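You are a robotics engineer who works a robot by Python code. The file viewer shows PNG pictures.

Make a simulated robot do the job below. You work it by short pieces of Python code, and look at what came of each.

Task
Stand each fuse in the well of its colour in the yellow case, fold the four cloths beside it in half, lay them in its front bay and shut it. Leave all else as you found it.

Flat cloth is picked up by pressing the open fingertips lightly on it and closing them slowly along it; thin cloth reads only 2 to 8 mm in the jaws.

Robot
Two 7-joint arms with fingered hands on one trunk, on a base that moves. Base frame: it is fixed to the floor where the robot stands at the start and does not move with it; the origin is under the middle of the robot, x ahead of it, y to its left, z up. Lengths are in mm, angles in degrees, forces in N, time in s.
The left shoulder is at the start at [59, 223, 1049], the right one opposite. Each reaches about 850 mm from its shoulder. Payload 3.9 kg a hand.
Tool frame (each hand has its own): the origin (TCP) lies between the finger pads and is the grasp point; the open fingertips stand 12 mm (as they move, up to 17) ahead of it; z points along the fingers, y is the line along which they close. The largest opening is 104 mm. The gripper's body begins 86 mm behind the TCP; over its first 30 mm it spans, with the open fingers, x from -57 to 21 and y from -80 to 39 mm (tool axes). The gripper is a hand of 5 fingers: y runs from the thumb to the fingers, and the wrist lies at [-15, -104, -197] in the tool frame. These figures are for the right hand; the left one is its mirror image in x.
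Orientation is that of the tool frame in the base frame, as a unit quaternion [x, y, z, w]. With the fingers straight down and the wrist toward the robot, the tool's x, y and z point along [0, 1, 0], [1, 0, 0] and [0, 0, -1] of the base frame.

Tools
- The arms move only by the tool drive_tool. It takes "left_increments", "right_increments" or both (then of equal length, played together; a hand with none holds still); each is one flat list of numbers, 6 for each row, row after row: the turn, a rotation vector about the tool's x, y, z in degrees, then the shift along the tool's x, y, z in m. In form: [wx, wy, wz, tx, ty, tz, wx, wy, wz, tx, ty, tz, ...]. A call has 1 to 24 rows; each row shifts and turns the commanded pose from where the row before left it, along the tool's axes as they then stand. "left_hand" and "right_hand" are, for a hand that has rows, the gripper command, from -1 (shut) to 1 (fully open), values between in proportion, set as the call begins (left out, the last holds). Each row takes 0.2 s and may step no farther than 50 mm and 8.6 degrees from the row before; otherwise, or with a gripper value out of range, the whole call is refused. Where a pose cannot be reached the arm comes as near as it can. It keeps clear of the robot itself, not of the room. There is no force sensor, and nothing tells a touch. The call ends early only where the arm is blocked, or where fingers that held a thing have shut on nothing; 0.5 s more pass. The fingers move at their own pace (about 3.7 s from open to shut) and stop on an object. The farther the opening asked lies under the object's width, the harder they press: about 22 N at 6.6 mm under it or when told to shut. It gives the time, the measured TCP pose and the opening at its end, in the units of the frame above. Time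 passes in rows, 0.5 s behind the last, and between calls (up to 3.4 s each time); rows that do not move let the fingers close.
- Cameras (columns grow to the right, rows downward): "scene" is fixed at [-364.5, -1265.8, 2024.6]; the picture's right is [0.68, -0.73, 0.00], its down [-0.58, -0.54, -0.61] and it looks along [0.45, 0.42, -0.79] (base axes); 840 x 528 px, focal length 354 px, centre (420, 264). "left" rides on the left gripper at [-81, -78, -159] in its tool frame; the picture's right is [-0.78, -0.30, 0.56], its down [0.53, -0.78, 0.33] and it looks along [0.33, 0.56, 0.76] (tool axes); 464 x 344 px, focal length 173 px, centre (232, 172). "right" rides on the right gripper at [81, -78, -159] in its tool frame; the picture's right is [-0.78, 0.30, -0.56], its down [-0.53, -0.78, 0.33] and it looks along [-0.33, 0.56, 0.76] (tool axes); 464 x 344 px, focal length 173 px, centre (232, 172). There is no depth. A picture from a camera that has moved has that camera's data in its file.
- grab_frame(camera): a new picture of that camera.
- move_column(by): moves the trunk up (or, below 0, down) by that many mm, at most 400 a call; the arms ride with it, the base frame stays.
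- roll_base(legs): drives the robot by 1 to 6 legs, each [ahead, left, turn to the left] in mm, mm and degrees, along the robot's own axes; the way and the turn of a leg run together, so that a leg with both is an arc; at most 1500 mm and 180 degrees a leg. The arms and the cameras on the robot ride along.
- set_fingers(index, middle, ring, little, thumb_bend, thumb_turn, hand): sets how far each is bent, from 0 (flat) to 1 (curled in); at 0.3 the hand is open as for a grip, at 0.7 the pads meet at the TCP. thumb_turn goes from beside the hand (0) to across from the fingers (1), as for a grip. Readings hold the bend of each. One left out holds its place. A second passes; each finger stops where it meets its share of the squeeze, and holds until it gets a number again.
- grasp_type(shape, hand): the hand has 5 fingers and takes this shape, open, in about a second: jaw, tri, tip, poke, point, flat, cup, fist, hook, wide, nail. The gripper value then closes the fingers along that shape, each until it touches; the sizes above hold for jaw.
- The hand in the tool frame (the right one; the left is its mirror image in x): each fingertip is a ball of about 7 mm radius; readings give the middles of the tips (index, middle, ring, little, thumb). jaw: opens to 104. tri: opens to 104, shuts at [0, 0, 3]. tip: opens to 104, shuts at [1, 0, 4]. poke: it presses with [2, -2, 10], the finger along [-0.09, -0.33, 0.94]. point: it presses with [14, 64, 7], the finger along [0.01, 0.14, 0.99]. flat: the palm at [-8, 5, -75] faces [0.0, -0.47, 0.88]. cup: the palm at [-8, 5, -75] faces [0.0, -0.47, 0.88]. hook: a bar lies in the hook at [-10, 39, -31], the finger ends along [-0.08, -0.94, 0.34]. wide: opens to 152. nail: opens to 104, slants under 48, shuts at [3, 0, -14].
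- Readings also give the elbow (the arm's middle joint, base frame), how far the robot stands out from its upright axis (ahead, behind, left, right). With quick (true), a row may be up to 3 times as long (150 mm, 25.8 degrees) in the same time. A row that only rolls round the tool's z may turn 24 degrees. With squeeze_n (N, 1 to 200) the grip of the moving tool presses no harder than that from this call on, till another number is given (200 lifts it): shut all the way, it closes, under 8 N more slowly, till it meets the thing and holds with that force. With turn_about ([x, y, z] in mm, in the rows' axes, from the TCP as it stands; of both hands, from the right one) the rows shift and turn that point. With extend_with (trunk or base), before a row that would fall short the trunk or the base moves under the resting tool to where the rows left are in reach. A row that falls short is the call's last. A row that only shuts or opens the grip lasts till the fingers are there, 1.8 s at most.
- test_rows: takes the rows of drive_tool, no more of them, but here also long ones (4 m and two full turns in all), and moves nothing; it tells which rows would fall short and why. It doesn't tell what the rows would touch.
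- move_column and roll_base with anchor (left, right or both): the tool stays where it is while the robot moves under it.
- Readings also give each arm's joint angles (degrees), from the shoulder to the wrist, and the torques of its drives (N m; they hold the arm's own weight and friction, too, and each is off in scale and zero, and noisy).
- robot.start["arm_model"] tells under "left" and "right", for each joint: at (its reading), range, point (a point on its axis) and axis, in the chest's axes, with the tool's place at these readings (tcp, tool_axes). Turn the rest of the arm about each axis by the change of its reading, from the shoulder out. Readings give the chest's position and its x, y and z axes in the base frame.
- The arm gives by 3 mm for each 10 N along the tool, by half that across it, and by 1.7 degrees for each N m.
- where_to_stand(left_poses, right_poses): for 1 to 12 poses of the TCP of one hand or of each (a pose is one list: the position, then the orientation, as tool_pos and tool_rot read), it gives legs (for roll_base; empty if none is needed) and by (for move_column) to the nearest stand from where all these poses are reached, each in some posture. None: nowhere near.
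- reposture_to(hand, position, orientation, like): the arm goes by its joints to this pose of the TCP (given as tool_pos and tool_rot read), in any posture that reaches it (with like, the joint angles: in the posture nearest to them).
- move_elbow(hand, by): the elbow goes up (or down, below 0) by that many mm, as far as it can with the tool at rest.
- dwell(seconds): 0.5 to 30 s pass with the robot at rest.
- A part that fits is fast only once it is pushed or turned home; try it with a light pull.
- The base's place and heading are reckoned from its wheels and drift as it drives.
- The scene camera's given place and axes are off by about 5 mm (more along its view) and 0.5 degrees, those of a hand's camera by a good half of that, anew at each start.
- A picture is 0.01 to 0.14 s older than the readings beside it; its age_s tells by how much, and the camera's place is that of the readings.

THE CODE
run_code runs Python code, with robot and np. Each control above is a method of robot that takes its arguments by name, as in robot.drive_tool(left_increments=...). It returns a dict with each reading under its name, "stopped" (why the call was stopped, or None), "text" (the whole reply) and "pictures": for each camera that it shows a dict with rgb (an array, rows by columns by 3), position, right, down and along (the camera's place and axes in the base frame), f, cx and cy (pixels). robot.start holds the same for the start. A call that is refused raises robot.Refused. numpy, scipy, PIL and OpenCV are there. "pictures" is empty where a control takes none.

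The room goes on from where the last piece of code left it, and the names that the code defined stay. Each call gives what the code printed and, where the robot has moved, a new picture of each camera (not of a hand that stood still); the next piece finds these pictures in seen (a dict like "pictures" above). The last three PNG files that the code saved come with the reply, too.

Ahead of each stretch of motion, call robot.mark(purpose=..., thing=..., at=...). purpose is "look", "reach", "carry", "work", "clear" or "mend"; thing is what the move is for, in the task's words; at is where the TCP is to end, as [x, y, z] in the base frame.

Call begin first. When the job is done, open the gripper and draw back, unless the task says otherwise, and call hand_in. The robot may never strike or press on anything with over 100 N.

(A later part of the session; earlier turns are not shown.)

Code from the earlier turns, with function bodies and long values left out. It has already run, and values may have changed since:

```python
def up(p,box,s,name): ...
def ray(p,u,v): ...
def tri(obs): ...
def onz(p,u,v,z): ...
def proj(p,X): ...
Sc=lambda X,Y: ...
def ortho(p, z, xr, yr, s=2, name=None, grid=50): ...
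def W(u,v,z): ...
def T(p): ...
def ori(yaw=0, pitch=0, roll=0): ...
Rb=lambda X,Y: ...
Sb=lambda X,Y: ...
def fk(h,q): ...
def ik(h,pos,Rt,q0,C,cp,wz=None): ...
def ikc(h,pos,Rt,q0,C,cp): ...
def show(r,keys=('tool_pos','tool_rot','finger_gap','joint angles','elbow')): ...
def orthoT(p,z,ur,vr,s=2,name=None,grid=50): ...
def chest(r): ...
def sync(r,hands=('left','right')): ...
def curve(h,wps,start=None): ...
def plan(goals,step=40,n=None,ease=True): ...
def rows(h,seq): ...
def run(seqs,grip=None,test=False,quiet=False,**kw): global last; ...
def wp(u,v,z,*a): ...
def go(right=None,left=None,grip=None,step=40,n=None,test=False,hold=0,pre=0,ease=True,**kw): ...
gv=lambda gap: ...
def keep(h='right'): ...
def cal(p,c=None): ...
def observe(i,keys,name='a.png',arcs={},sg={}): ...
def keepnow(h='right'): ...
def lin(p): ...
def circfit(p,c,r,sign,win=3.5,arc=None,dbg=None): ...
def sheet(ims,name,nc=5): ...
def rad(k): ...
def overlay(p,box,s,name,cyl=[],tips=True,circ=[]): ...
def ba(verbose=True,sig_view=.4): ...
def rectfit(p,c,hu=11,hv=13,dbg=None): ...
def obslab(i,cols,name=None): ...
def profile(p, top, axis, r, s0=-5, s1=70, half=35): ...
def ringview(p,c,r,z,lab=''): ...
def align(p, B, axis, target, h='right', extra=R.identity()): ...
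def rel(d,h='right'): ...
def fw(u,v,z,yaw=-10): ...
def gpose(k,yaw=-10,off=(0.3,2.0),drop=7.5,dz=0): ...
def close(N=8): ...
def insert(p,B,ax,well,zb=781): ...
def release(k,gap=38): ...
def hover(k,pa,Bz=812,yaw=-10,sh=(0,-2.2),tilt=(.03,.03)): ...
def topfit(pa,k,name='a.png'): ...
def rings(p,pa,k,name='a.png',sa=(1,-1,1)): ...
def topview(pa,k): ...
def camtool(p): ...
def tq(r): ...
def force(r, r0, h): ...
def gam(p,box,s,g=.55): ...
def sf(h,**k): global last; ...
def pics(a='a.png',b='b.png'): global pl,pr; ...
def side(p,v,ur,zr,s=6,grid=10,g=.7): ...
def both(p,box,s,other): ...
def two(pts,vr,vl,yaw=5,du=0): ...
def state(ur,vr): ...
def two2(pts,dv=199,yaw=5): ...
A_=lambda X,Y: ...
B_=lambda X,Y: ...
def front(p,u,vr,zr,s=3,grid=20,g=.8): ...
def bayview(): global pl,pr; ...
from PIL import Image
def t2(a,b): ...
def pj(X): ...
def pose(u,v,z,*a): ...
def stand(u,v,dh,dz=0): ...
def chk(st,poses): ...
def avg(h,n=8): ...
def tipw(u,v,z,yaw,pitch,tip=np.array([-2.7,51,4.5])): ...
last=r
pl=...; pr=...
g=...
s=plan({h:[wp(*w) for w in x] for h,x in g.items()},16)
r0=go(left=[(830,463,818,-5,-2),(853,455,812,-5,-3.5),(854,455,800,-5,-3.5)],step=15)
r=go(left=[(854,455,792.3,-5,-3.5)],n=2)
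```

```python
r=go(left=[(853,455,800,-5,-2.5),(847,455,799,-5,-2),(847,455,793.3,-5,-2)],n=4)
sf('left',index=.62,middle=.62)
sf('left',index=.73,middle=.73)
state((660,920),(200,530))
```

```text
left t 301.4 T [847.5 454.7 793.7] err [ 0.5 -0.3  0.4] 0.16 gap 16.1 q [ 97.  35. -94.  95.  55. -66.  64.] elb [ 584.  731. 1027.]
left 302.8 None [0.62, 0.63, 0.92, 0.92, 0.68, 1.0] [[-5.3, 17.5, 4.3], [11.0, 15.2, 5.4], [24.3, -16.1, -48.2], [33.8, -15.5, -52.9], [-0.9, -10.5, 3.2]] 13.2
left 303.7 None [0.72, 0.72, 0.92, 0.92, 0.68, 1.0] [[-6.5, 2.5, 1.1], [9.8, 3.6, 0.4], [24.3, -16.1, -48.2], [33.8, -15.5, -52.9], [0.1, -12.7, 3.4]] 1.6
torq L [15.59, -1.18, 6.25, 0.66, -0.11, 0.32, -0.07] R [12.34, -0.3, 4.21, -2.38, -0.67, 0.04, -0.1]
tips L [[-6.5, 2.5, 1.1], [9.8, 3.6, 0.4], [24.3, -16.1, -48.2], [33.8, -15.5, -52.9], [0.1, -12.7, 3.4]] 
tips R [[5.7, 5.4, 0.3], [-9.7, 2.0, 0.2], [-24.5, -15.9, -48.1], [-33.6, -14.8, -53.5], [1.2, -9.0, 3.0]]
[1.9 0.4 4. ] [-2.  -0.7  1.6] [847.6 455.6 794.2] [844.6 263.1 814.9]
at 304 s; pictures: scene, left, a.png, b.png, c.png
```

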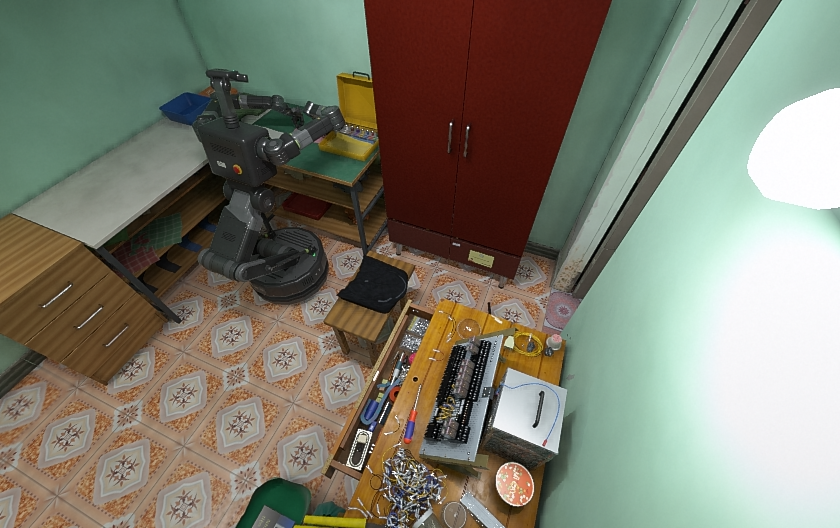

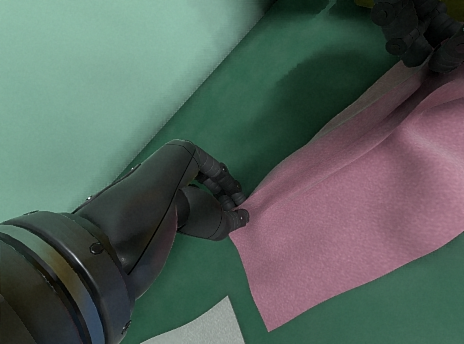

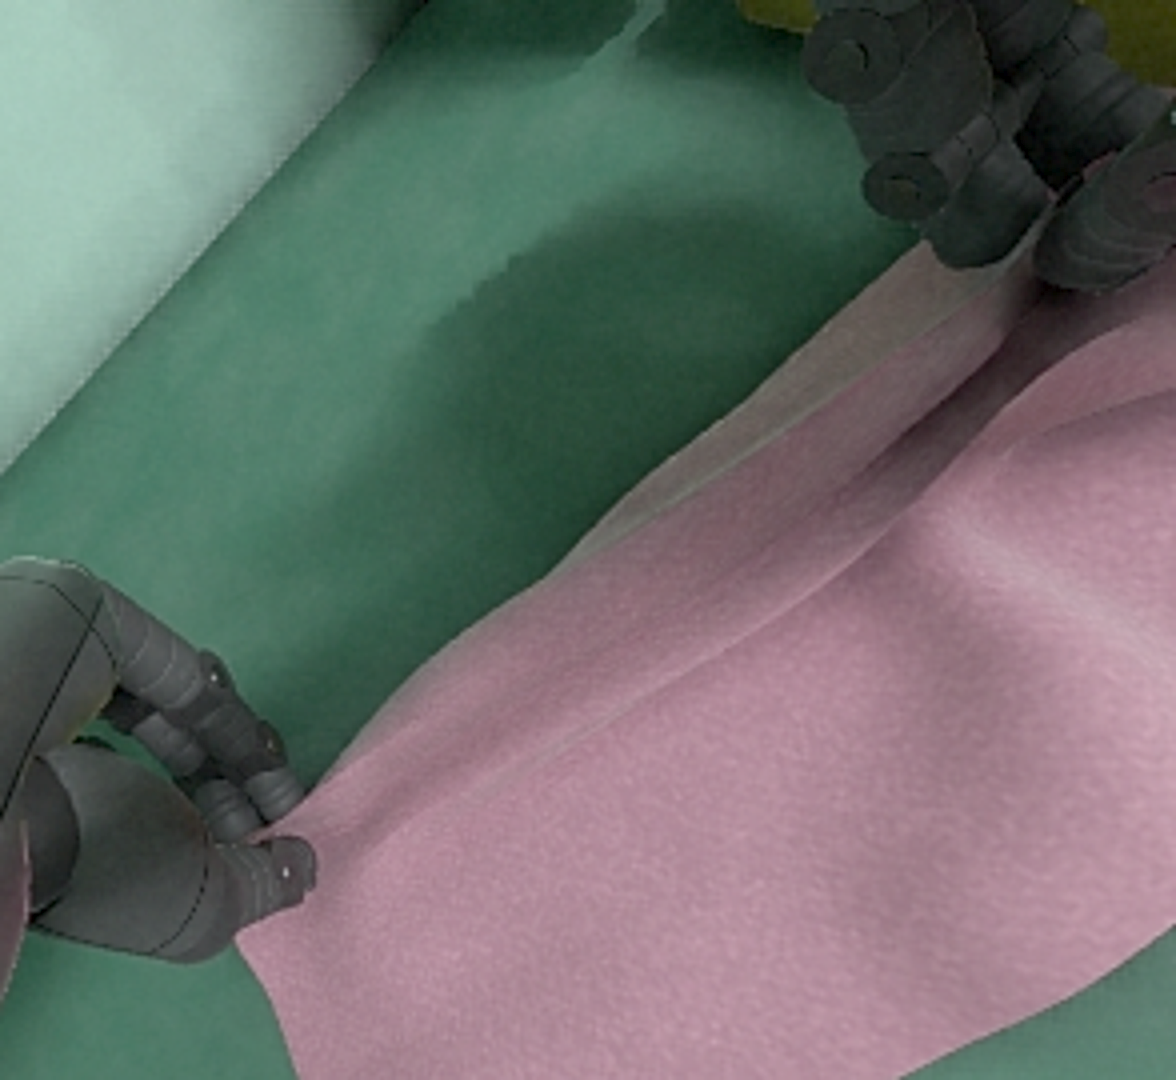

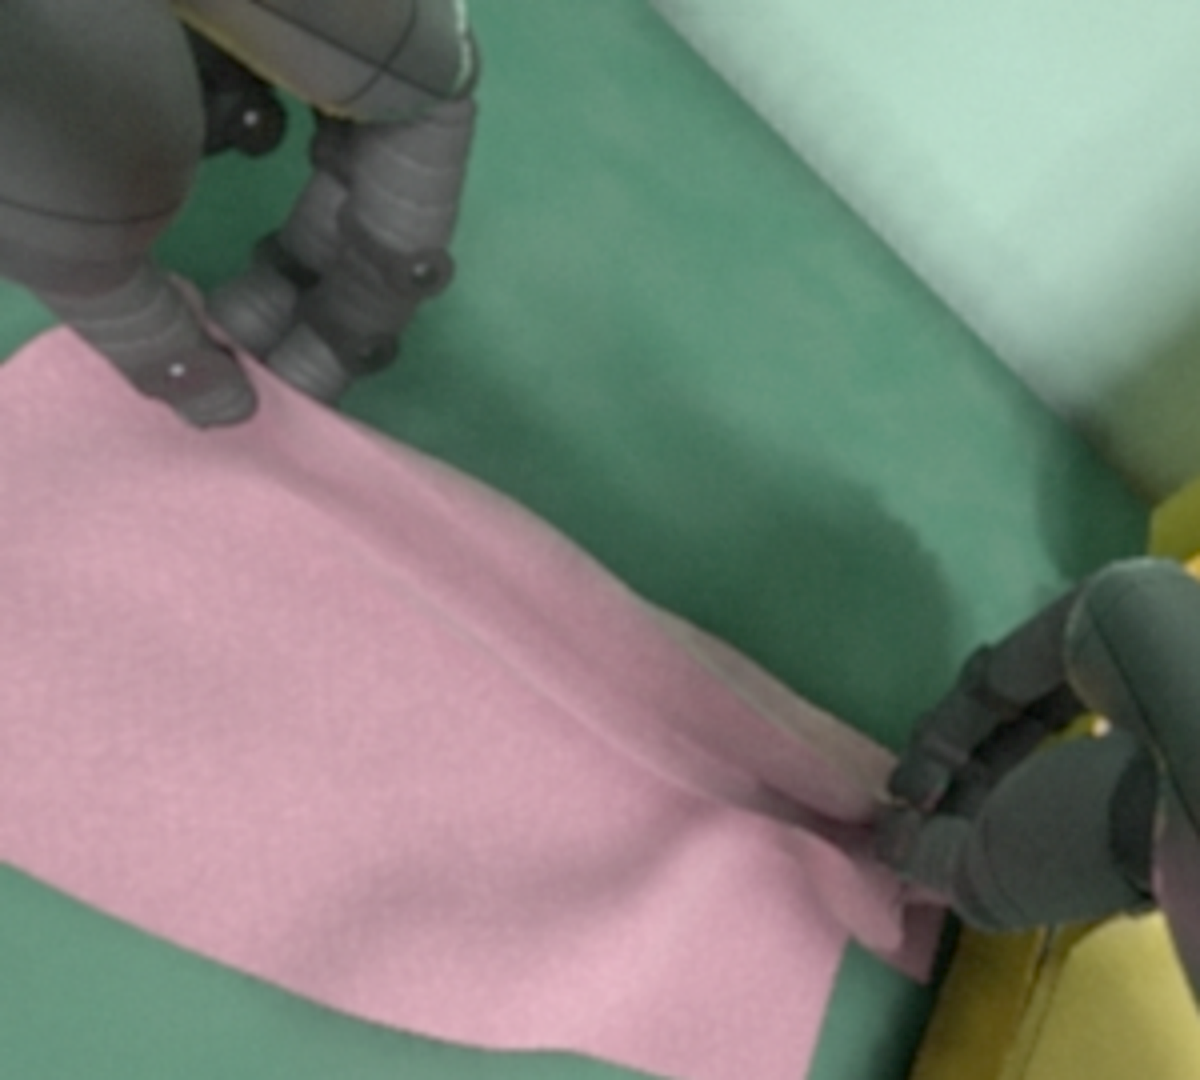

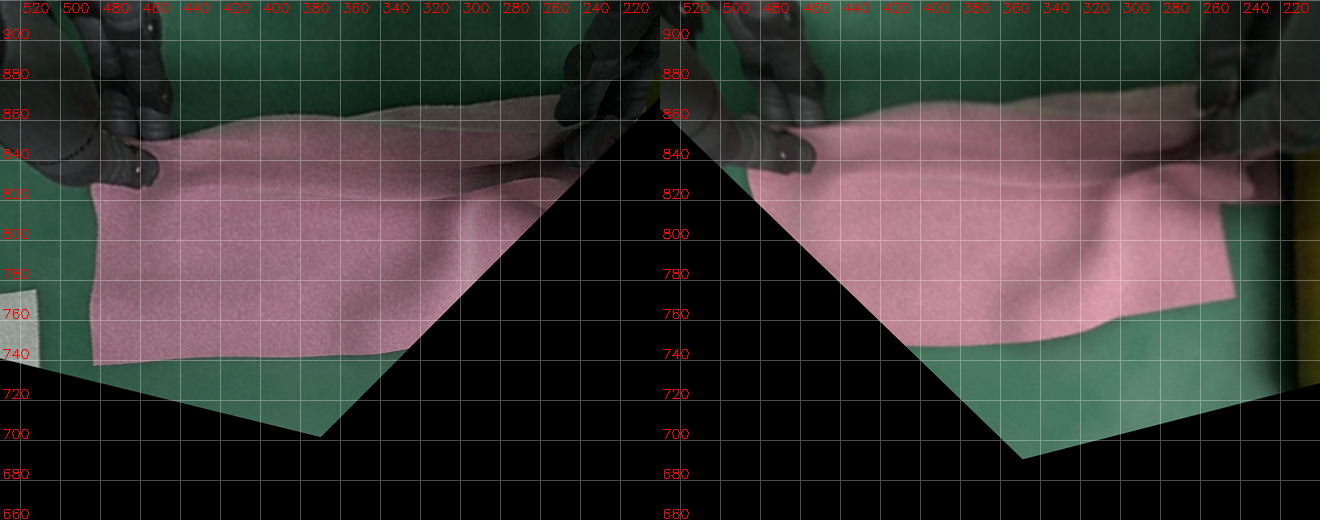

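```python
sf('left',index=.74,middle=.74,thumb_bend=.73)
g=dict(left=[(843,455,825,-5,0),(825,456,880,-5,0),(820,450,950,-5,0)],right=[(843,263,835,5,0),(825,262,885,5,0),(820,254,950,5,0)])
robot.mark(purpose='carry',thing='pink cloth',at=W(755,-35,815).tolist())
go(**g,step=22)
pl=keepnow('left');pr=keepnow('right')
Image.fromarray(gam(pl,(200,10,464,290),4,.8)).save('a.png');Image.fromarray(gam(pr,(0,30,264,280),4,.8)).save('b.png')
```

```text
left 304.6 None [0.73, 0.73, 0.92, 0.92, 0.69, 1.0] [[-5.5, 1.7, 0.1], [10.7, 2.3, -2.1], [24.3, -16.1, -48.2], [33.8, -15.5, -52.9], [-0.4, -12.3, 4.7]] 0.8
left t 306.8 T [820.1 449.3 949.5] err [ 0.1 -0.7 -0.5] 0.1 gap 0.8 q [112.  37. -86. 101.  69. -80.  61.] elb [ 575.  738. 1100.]
right t 306.8 T [820.2 254.3 949.5] err [ 0.2  0.3 -0.5] 0.33 gap 0.0 q [ 123.   31. -102.   99. -104.   70. -113.] elb [ 573.  -39. 1155.]
at 307 s; pictures: scene, right, left, a.png, b.png
```

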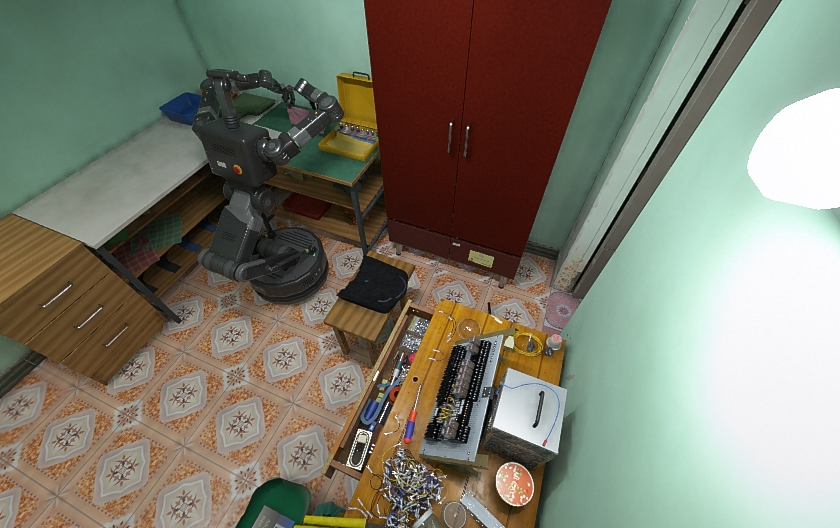

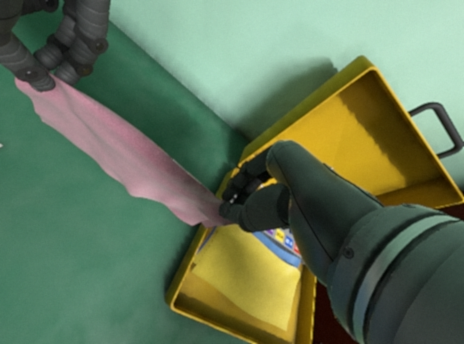

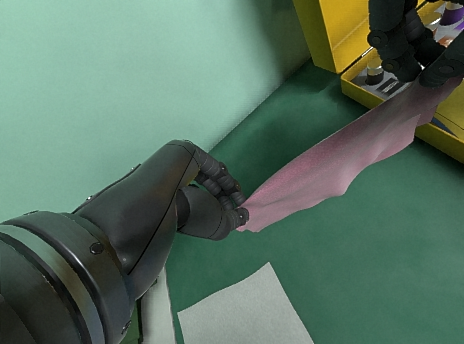

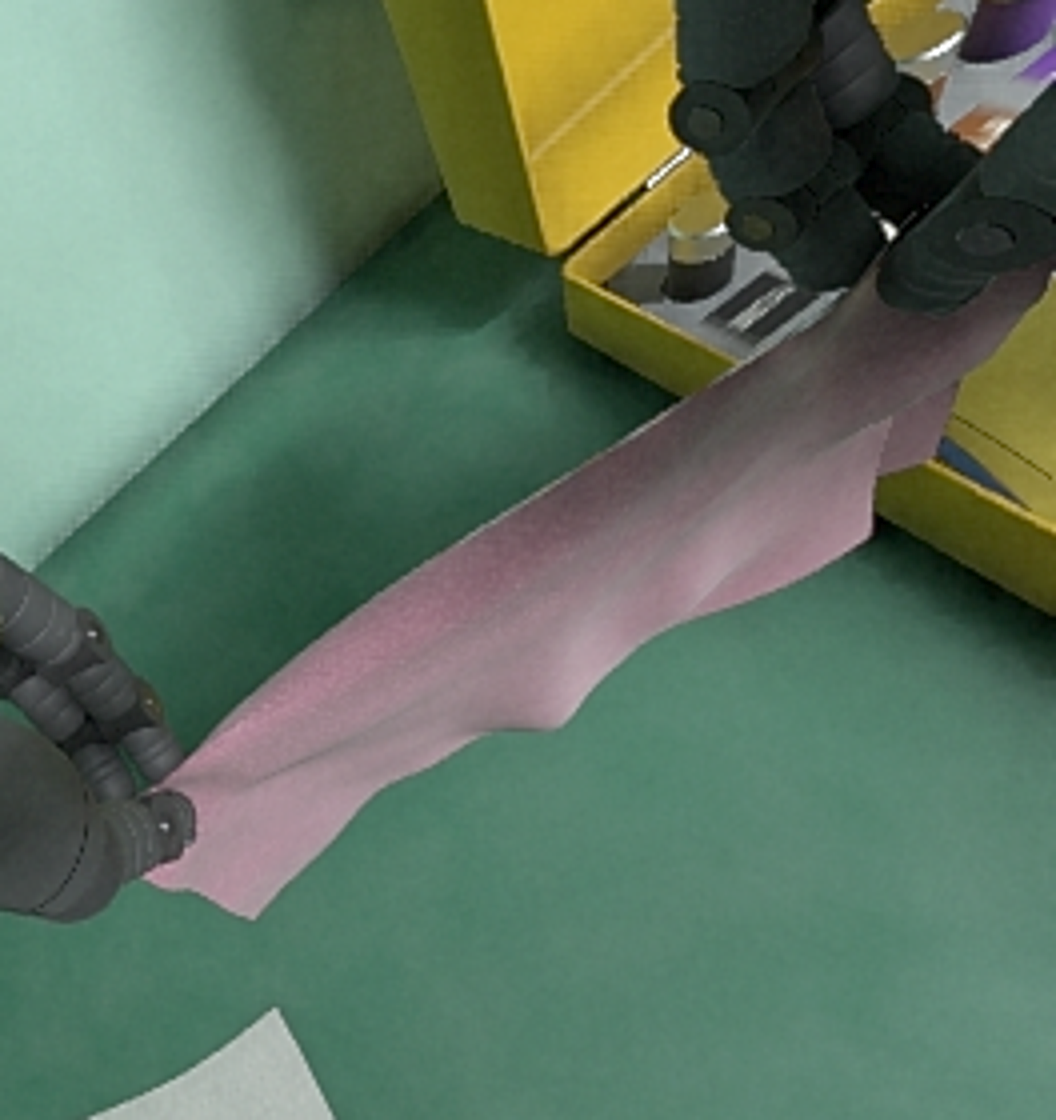

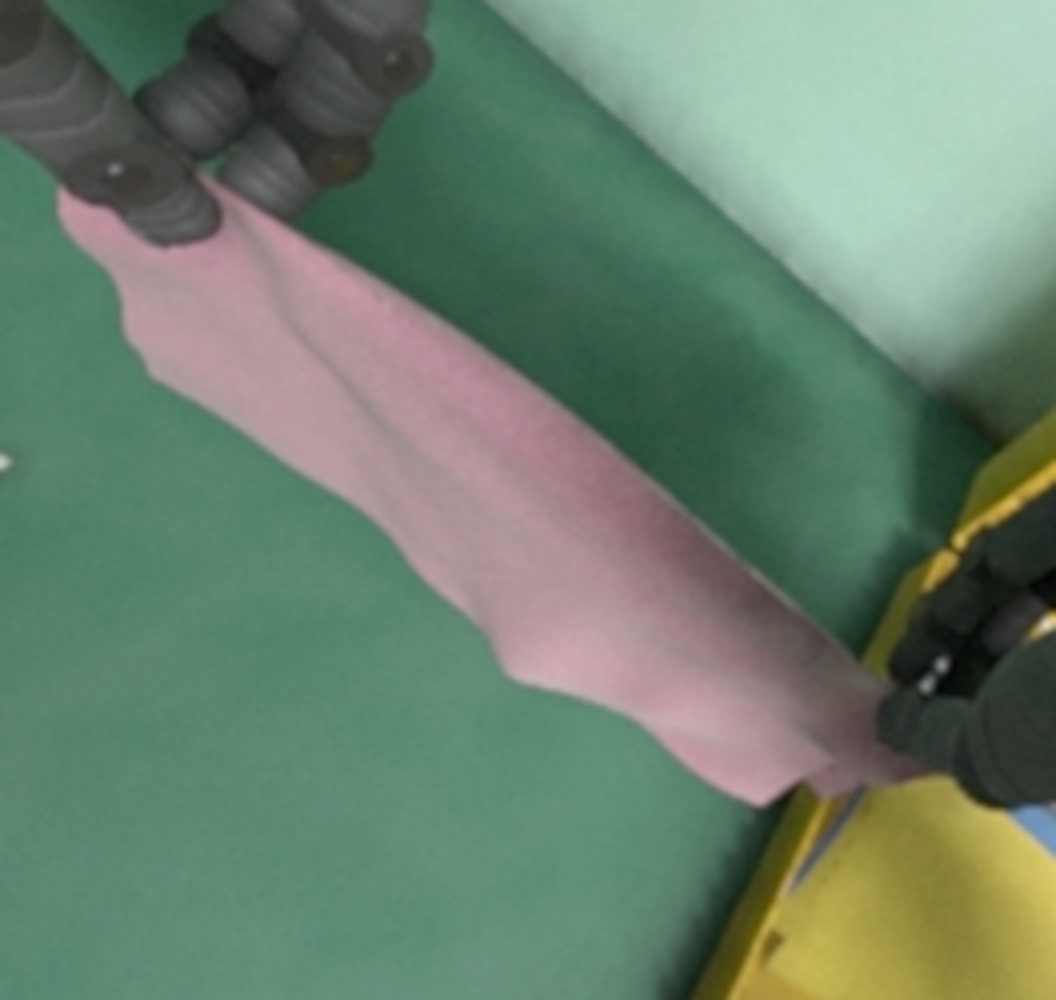

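```python
L=cal(pl);Rr=cal(pr)
for n,a,b,p0 in (('NL',(263.8,240),(38,124.5),(818,449,947)),('NR',(417.5,144.5),(191.3,231.3),(819,254,947)),('FR',(433.8,125),(207,229.3),(819,254,947))):
    x,e=t2(a,b);print(n,x,e,np.linalg.norm(x-p0).round(0))
g=dict(right=[(835,190,958,5,0),(870,40,958,5,0),(892,-33,948,5,0)],left=[(835,381,958,-5,0),(870,231,958,-5,0),(892,161,948,-5,0)])
s=plan({h:[wp(*w) for w in x] for h,x in g.items()},24);print([round(float(np.linalg.norm(a[0]-b[0]))) for a,b in zip(s['left'],s['right'])])
r=go(**g,step=24,test=True)
if 'every row is in reach' in r['text']:
    go(**g,step=24)
    bayview()
```

```text
NL [800.8 472.7 851.8] [6.0, 6.0] 100.0
NR [805.7 237.3 815.7] [1.0, 1.0] 133.0
FR [806.9 231.  858.1] [3.8, 3.8] 93.0
[195, 193, 192, 191, 190, 190, 190, 190, 190, 191, 192, 192, 193, 194]
14 rows: every row is in reach
left fingertips at the last pose, as now bent (base frame): [[795.0, 438.0, 948.0], [789.0, 454.0, 950.0], [770.0, 463.0, 996.0], [768.0, 472.0, 1001.0], [779.0, 440.0, 944.0]]
right fingertips at the last pose, as now bent (base frame): [[856.0, 267.0, 947.0], [860.0, 251.0, 948.0], [849.0, 231.0, 996.0], [854.0, 223.0, 1001.0], [846.0, 257.0, 945.0]]
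left t 312.5 T [892.4 162.1 947.7] err [ 0.4  1.1 -0.3] 0.1 gap 0.8 q [111. -21. -86.  32.  67. -74.  52.] elb [ 596.  421. 1102.]
right t 312.5 T [892.7 -32.3 947.8] err [ 0.7  0.7 -0.2] 0.21 gap 0.0 q [ 119.   54. -101.   76.  -92.   62. -162.] elb [ 500. -142. 1108.]
at 313 s; pictures: scene, right, left, a.png, b.png, c.png
```

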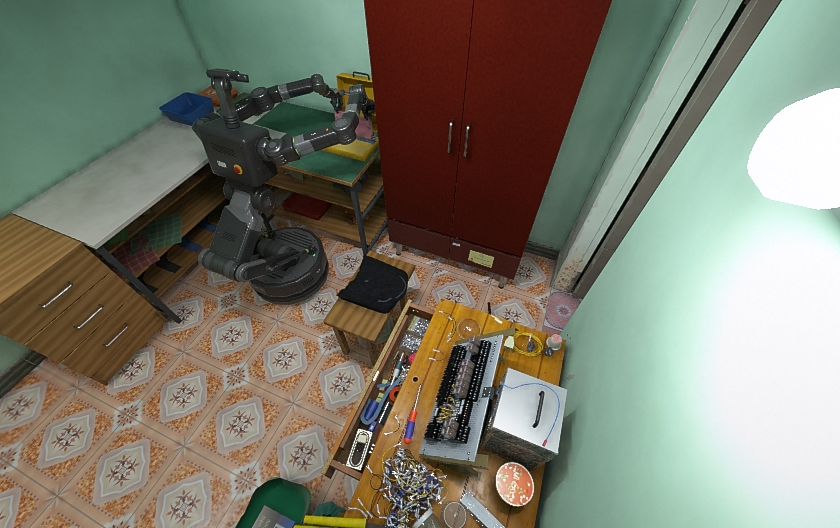

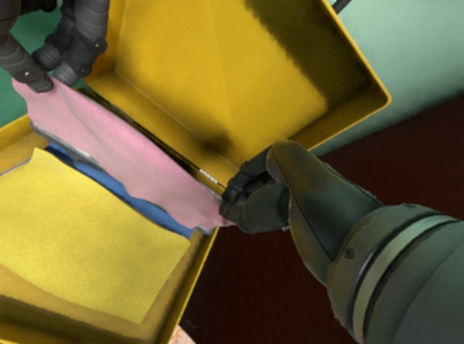

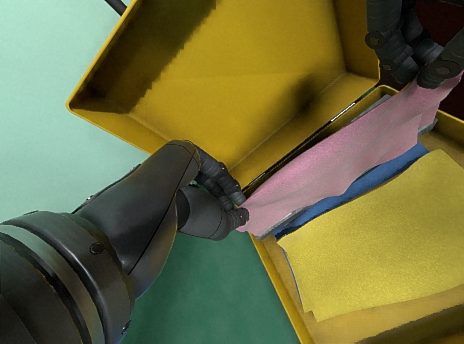

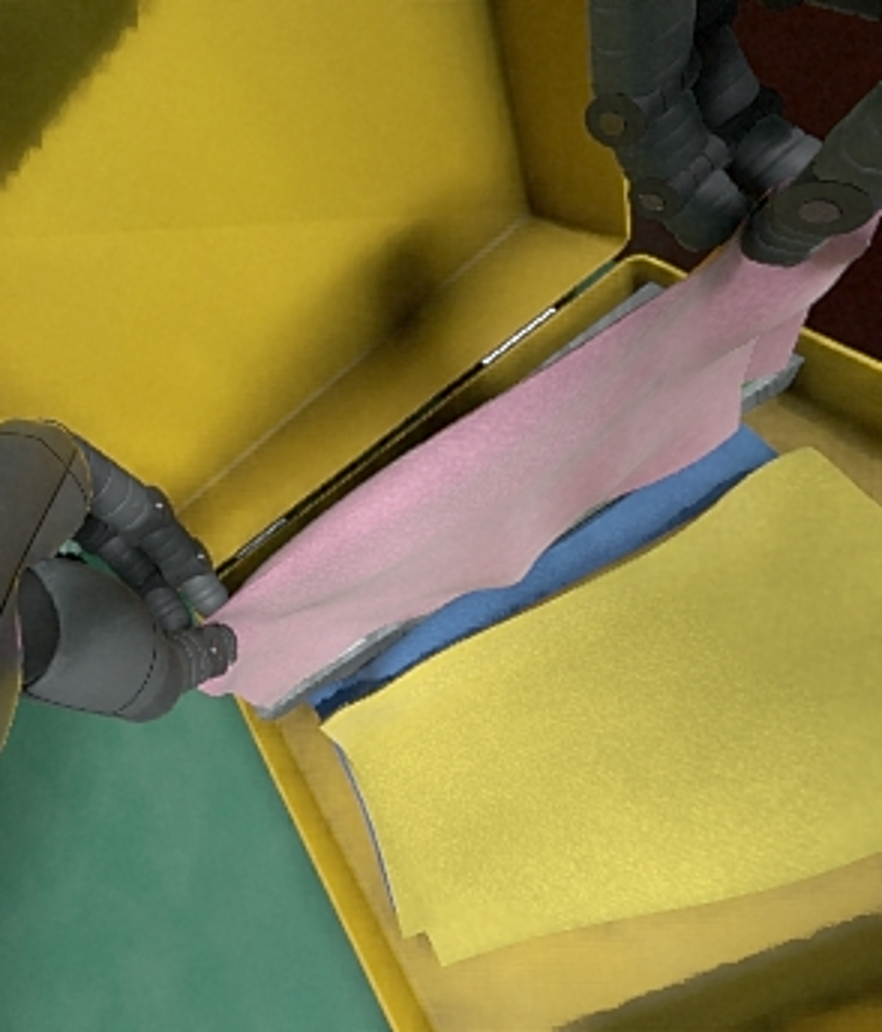

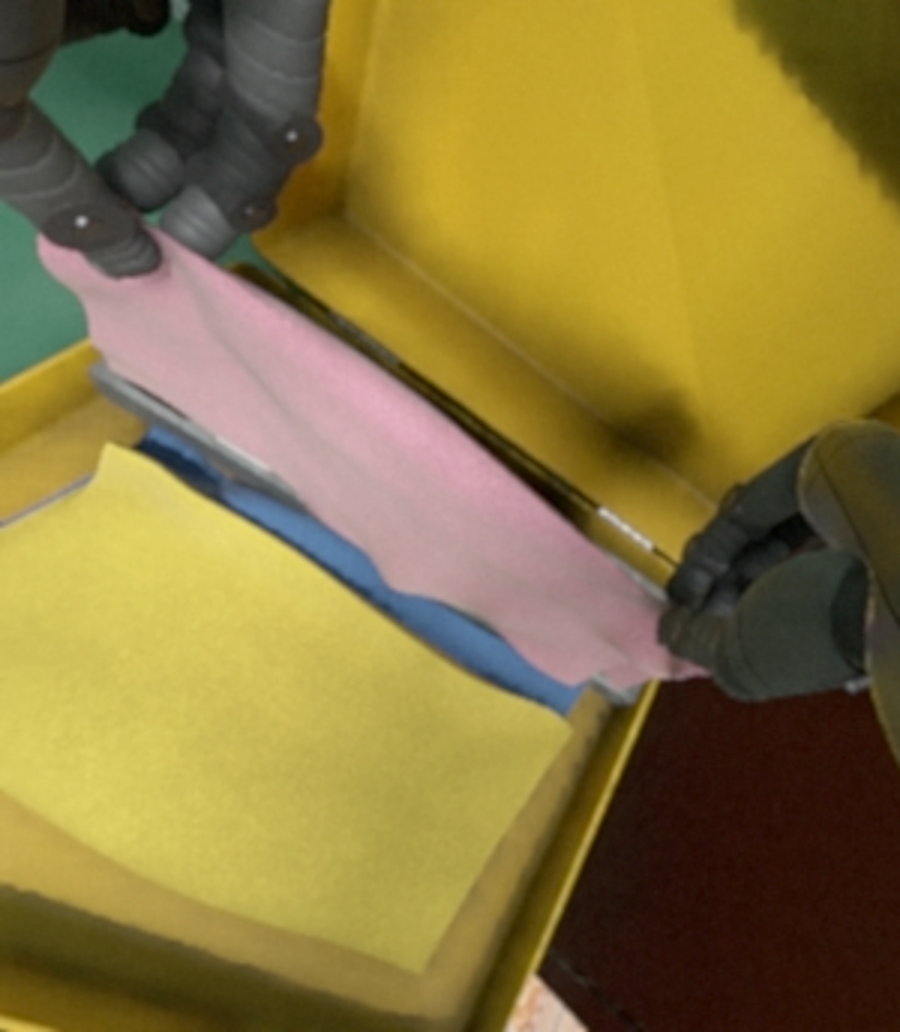

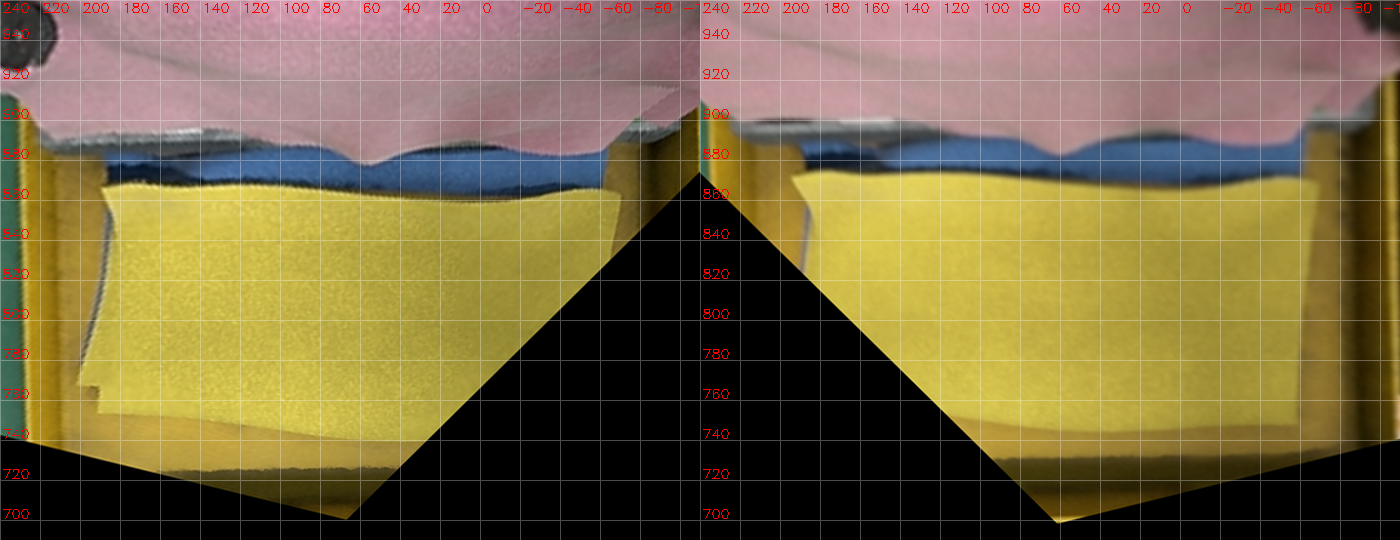

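```python
g=dict(right=[(888,-33,935,5,0),(876,-33,920,5,0),(870,-33,904,5,1),(845,-33,885,5,2),(812,-33,860,5,3),(786,-33,838,5,4),(768,-33,818,5,5)],
       left=[(892,162,935,-5,0),(888,163,920,-5,0),(875,163,905,-5,1),(845,164,885,-5,2),(812,164,861,-5,3),(784,164,839,-5,4),(765,164,819,-5,5)])
s=plan({h:[wp(*w) for w in x] for h,x in g.items()},15);print([round(float(np.linalg.norm(a[0]-b[0]))) for a,b in zip(s['left'],s['right'])])
r=go(**g,step=15,test=True)
if 'every row is in reach' in r['text']:
    go(**g,step=15)
    bayview()
    Image.fromarray(gam(pl,(190,0,464,260),4,.8)).save('a.png');Image.fromarray(gam(pr,(0,0,280,260),4,.8)).save('b.png')
    sheet([orthoT(cal(pl),808,(690,960),(-110,240),2,None,20),orthoT(cal(pr),804,(690,960),(-110,240),2,None,20)],'c.png',2)
```

```text
[195, 196, 196, 196, 196, 197, 197, 197, 197, 197, 197, 197, 197, 197]
14 rows: every row is in reach
left fingertips at the last pose, as now bent (base frame): [[675.0, 400.0, 818.0], [668.0, 416.0, 820.0], [645.0, 423.0, 865.0], [643.0, 433.0, 870.0], [659.0, 402.0, 813.0]]
right fingertips at the last pose, as now bent (base frame): [[739.0, 227.0, 817.0], [743.0, 211.0, 818.0], [728.0, 189.0, 864.0], [733.0, 180.0, 869.0], [729.0, 217.0, 814.0]]
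left t 316.2 T [764.8 164.7 818.4] err [-0.2  0.7 -0.6] 0.27 gap 0.6 q [ 96.  -8. -92.  83.  44. -86.  88.] elb [ 626.  494. 1019.]
right t 316.2 T [768.5 -32.1 817.6] err [ 0.5  0.9 -0.4] 0.29 gap 0.0 q [ 110.   78. -108.  112. -118.   46. -139.] elb [ 386. -205. 1052.]
at 316 s; pictures: scene, right, left, a.png, b.png, c.png
```

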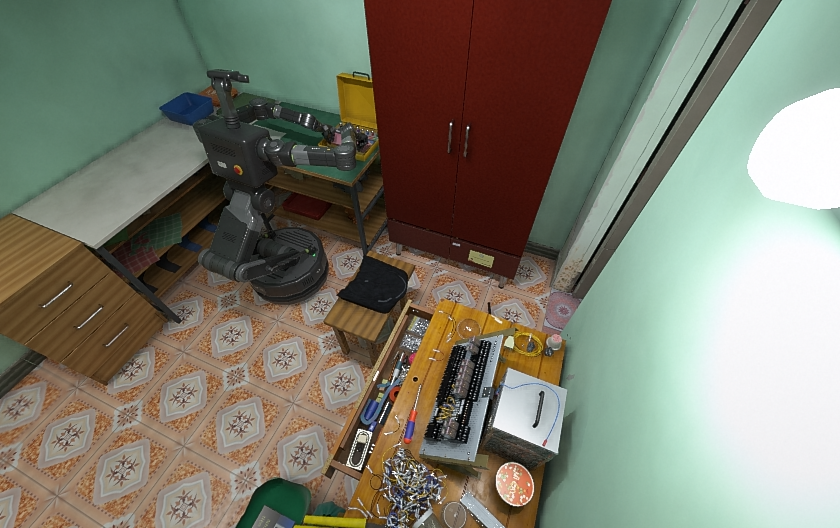

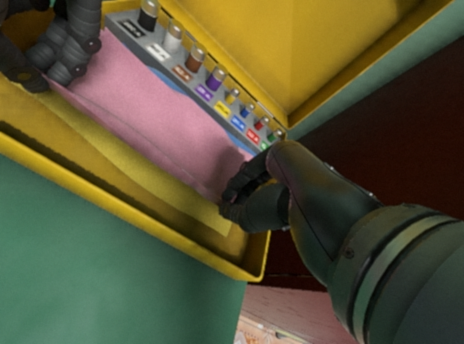

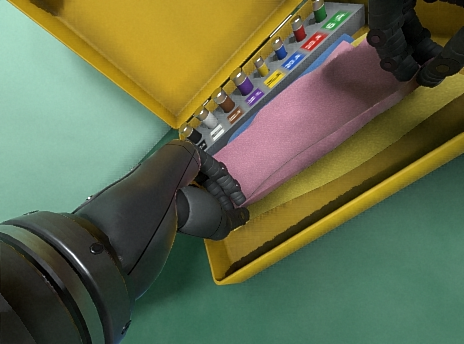

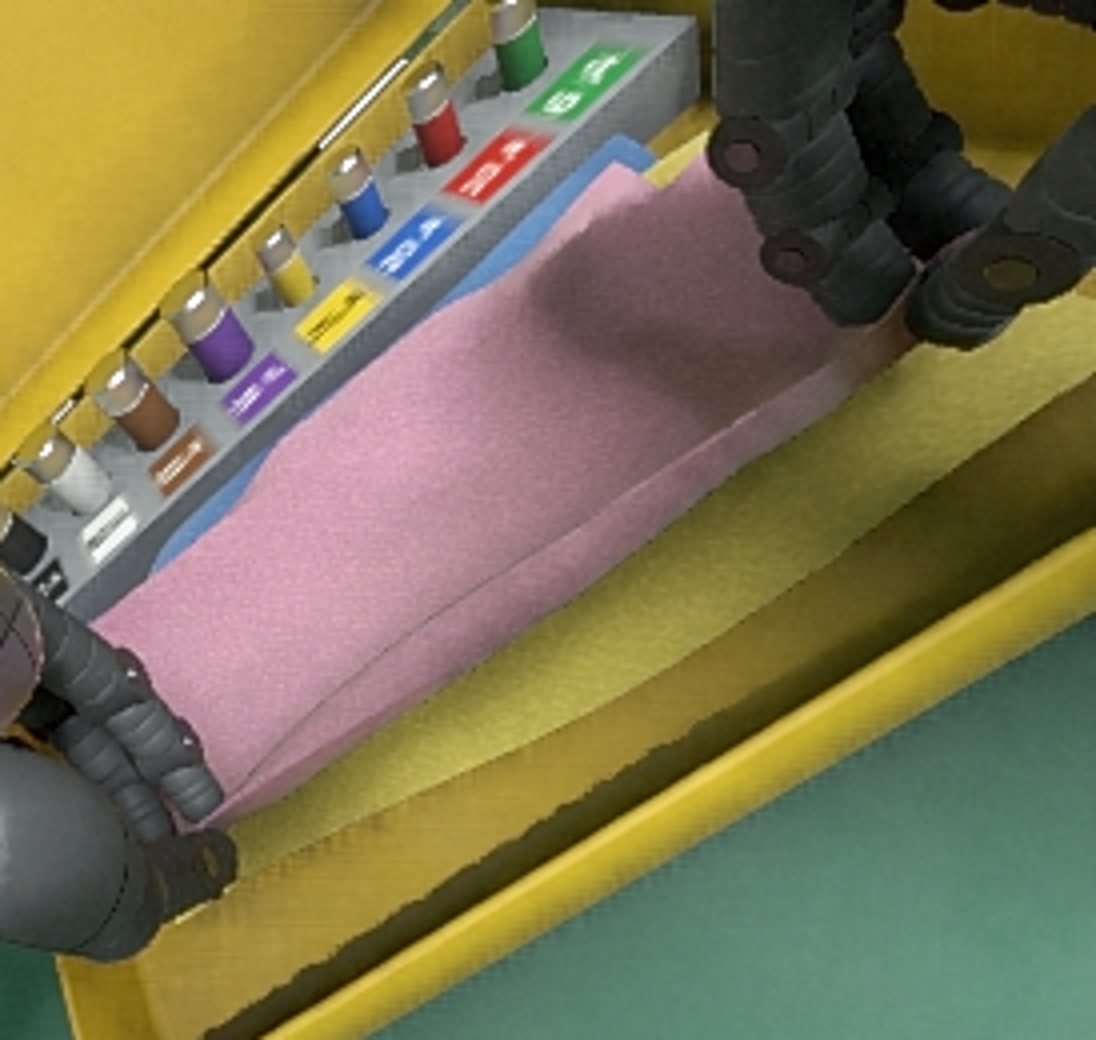

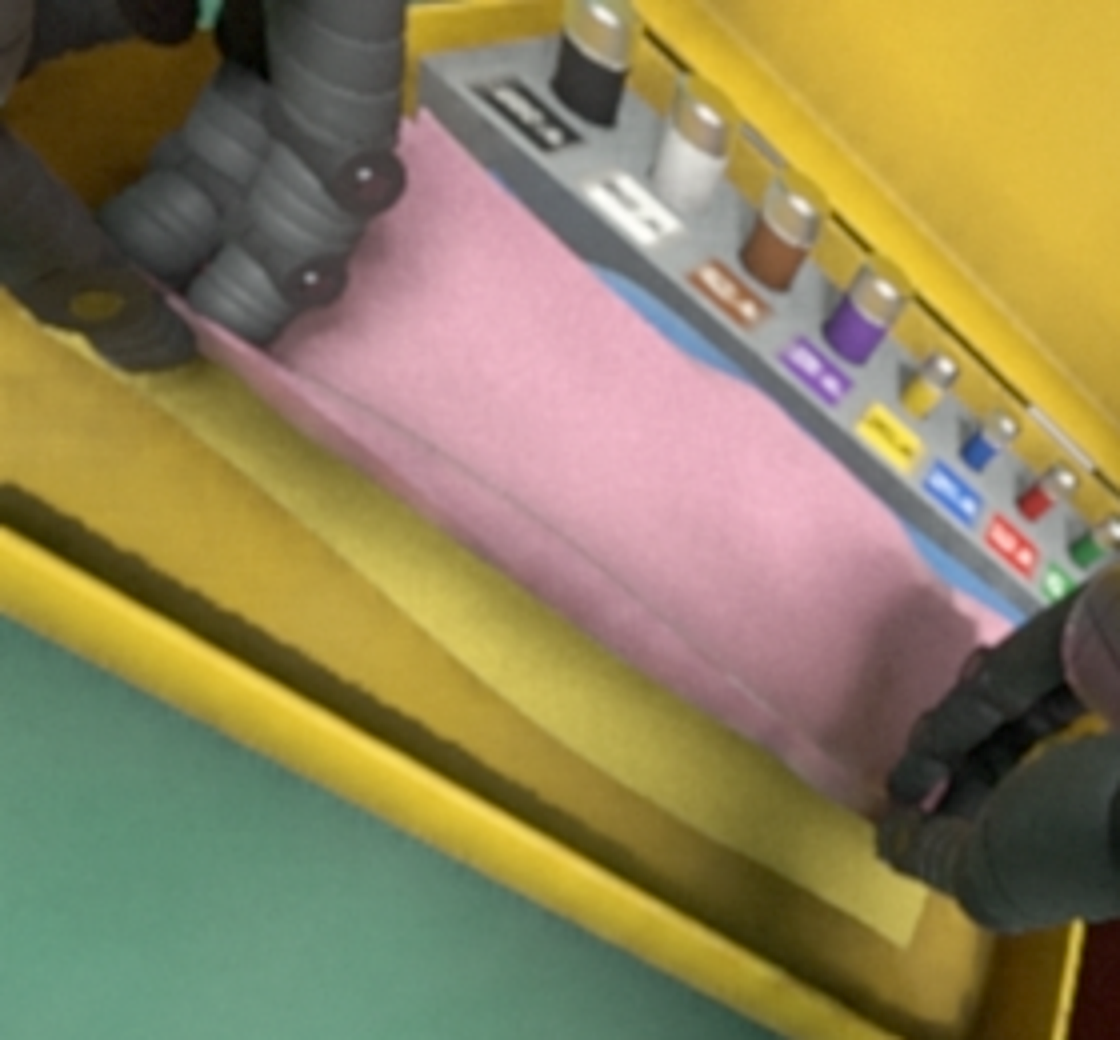

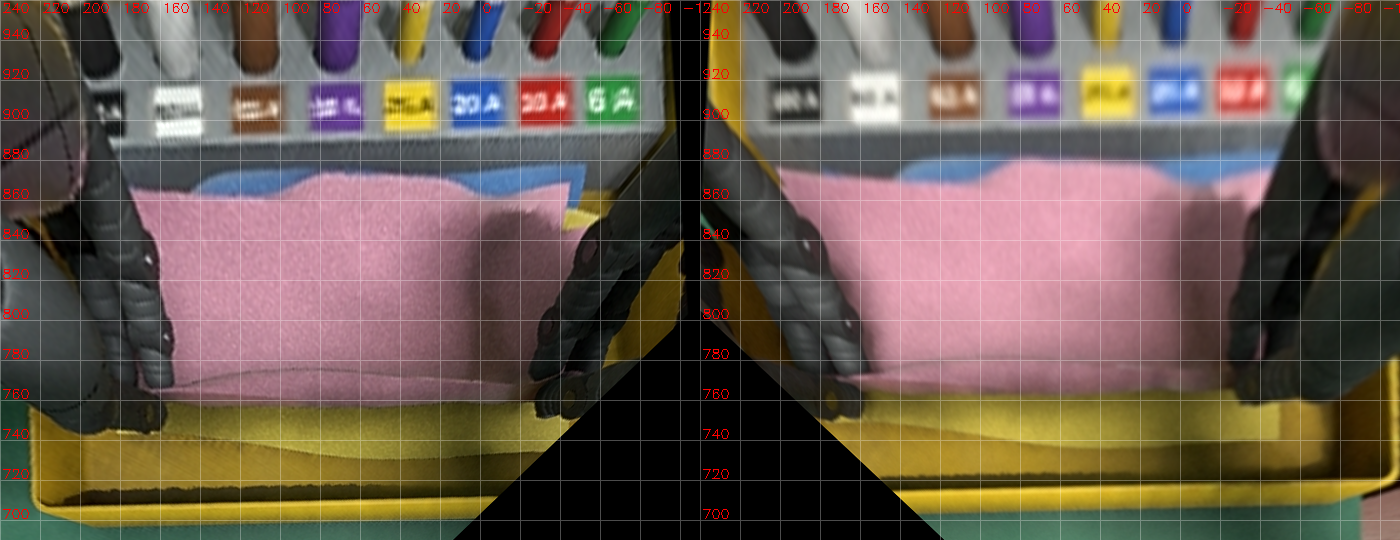

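```python
robot.mark(purpose='clear',thing='pink cloth',at=W(775,-10,880).tolist())
sf('left',index=.6,middle=.6,thumb_bend=.66)
sf('right',index=.6,middle=.6,thumb_bend=.66)
go(right=[(767,-33,842,5,3),(765,-5,890,5,0)],left=[(764,164,843,-5,3),(765,200,891,-5,0)],step=25)
bayview()
Image.fromarray(gam(pl,(190,0,464,290),4,.8)).save('a.png');Image.fromarray(gam(pr,(0,20,280,300),4,.8)).save('b.png')
sheet([orthoT(cal(pl),806,(690,960),(-110,240),2,None,20),orthoT(cal(pr),802,(690,960),(-110,240),2,None,20)],'c.png',2)
```

```text
left 317.7 None [0.6, 0.6, 0.92, 0.92, 0.67, 1.0] [[-5.8, 19.9, 3.3], [10.8, 20.0, 3.7], [24.3, -16.1, -48.2], [33.8, -15.5, -52.9], [-0.7, -13.1, 2.4]] 19.2
right 318.6 None [0.6, 0.6, 0.92, 0.92, 0.66, 1.0] [[5.7, 19.7, 3.5], [-11.6, 19.5, 3.9], [-24.5, -15.9, -48.1], [-33.6, -14.8, -53.5], [0.4, -14.3, 3.2]] 18.9
left t 320.1 T [765.5 200.3 890. ] err [ 0.5  0.3 -1. ] 0.21 gap 19.2 q [105.  -2. -87.  86.  57. -89.  83.] elb [ 631.  527. 1070.]
right t 320.1 T [765.1  -4.6 889.4] err [ 0.1  0.4 -0.6] 0.18 gap 18.9 q [ 120.   74. -104.  112. -105.   62. -142.] elb [ 409. -196. 1076.]
at 320 s; pictures: scene, right, left, a.png, b.png, c.png
```

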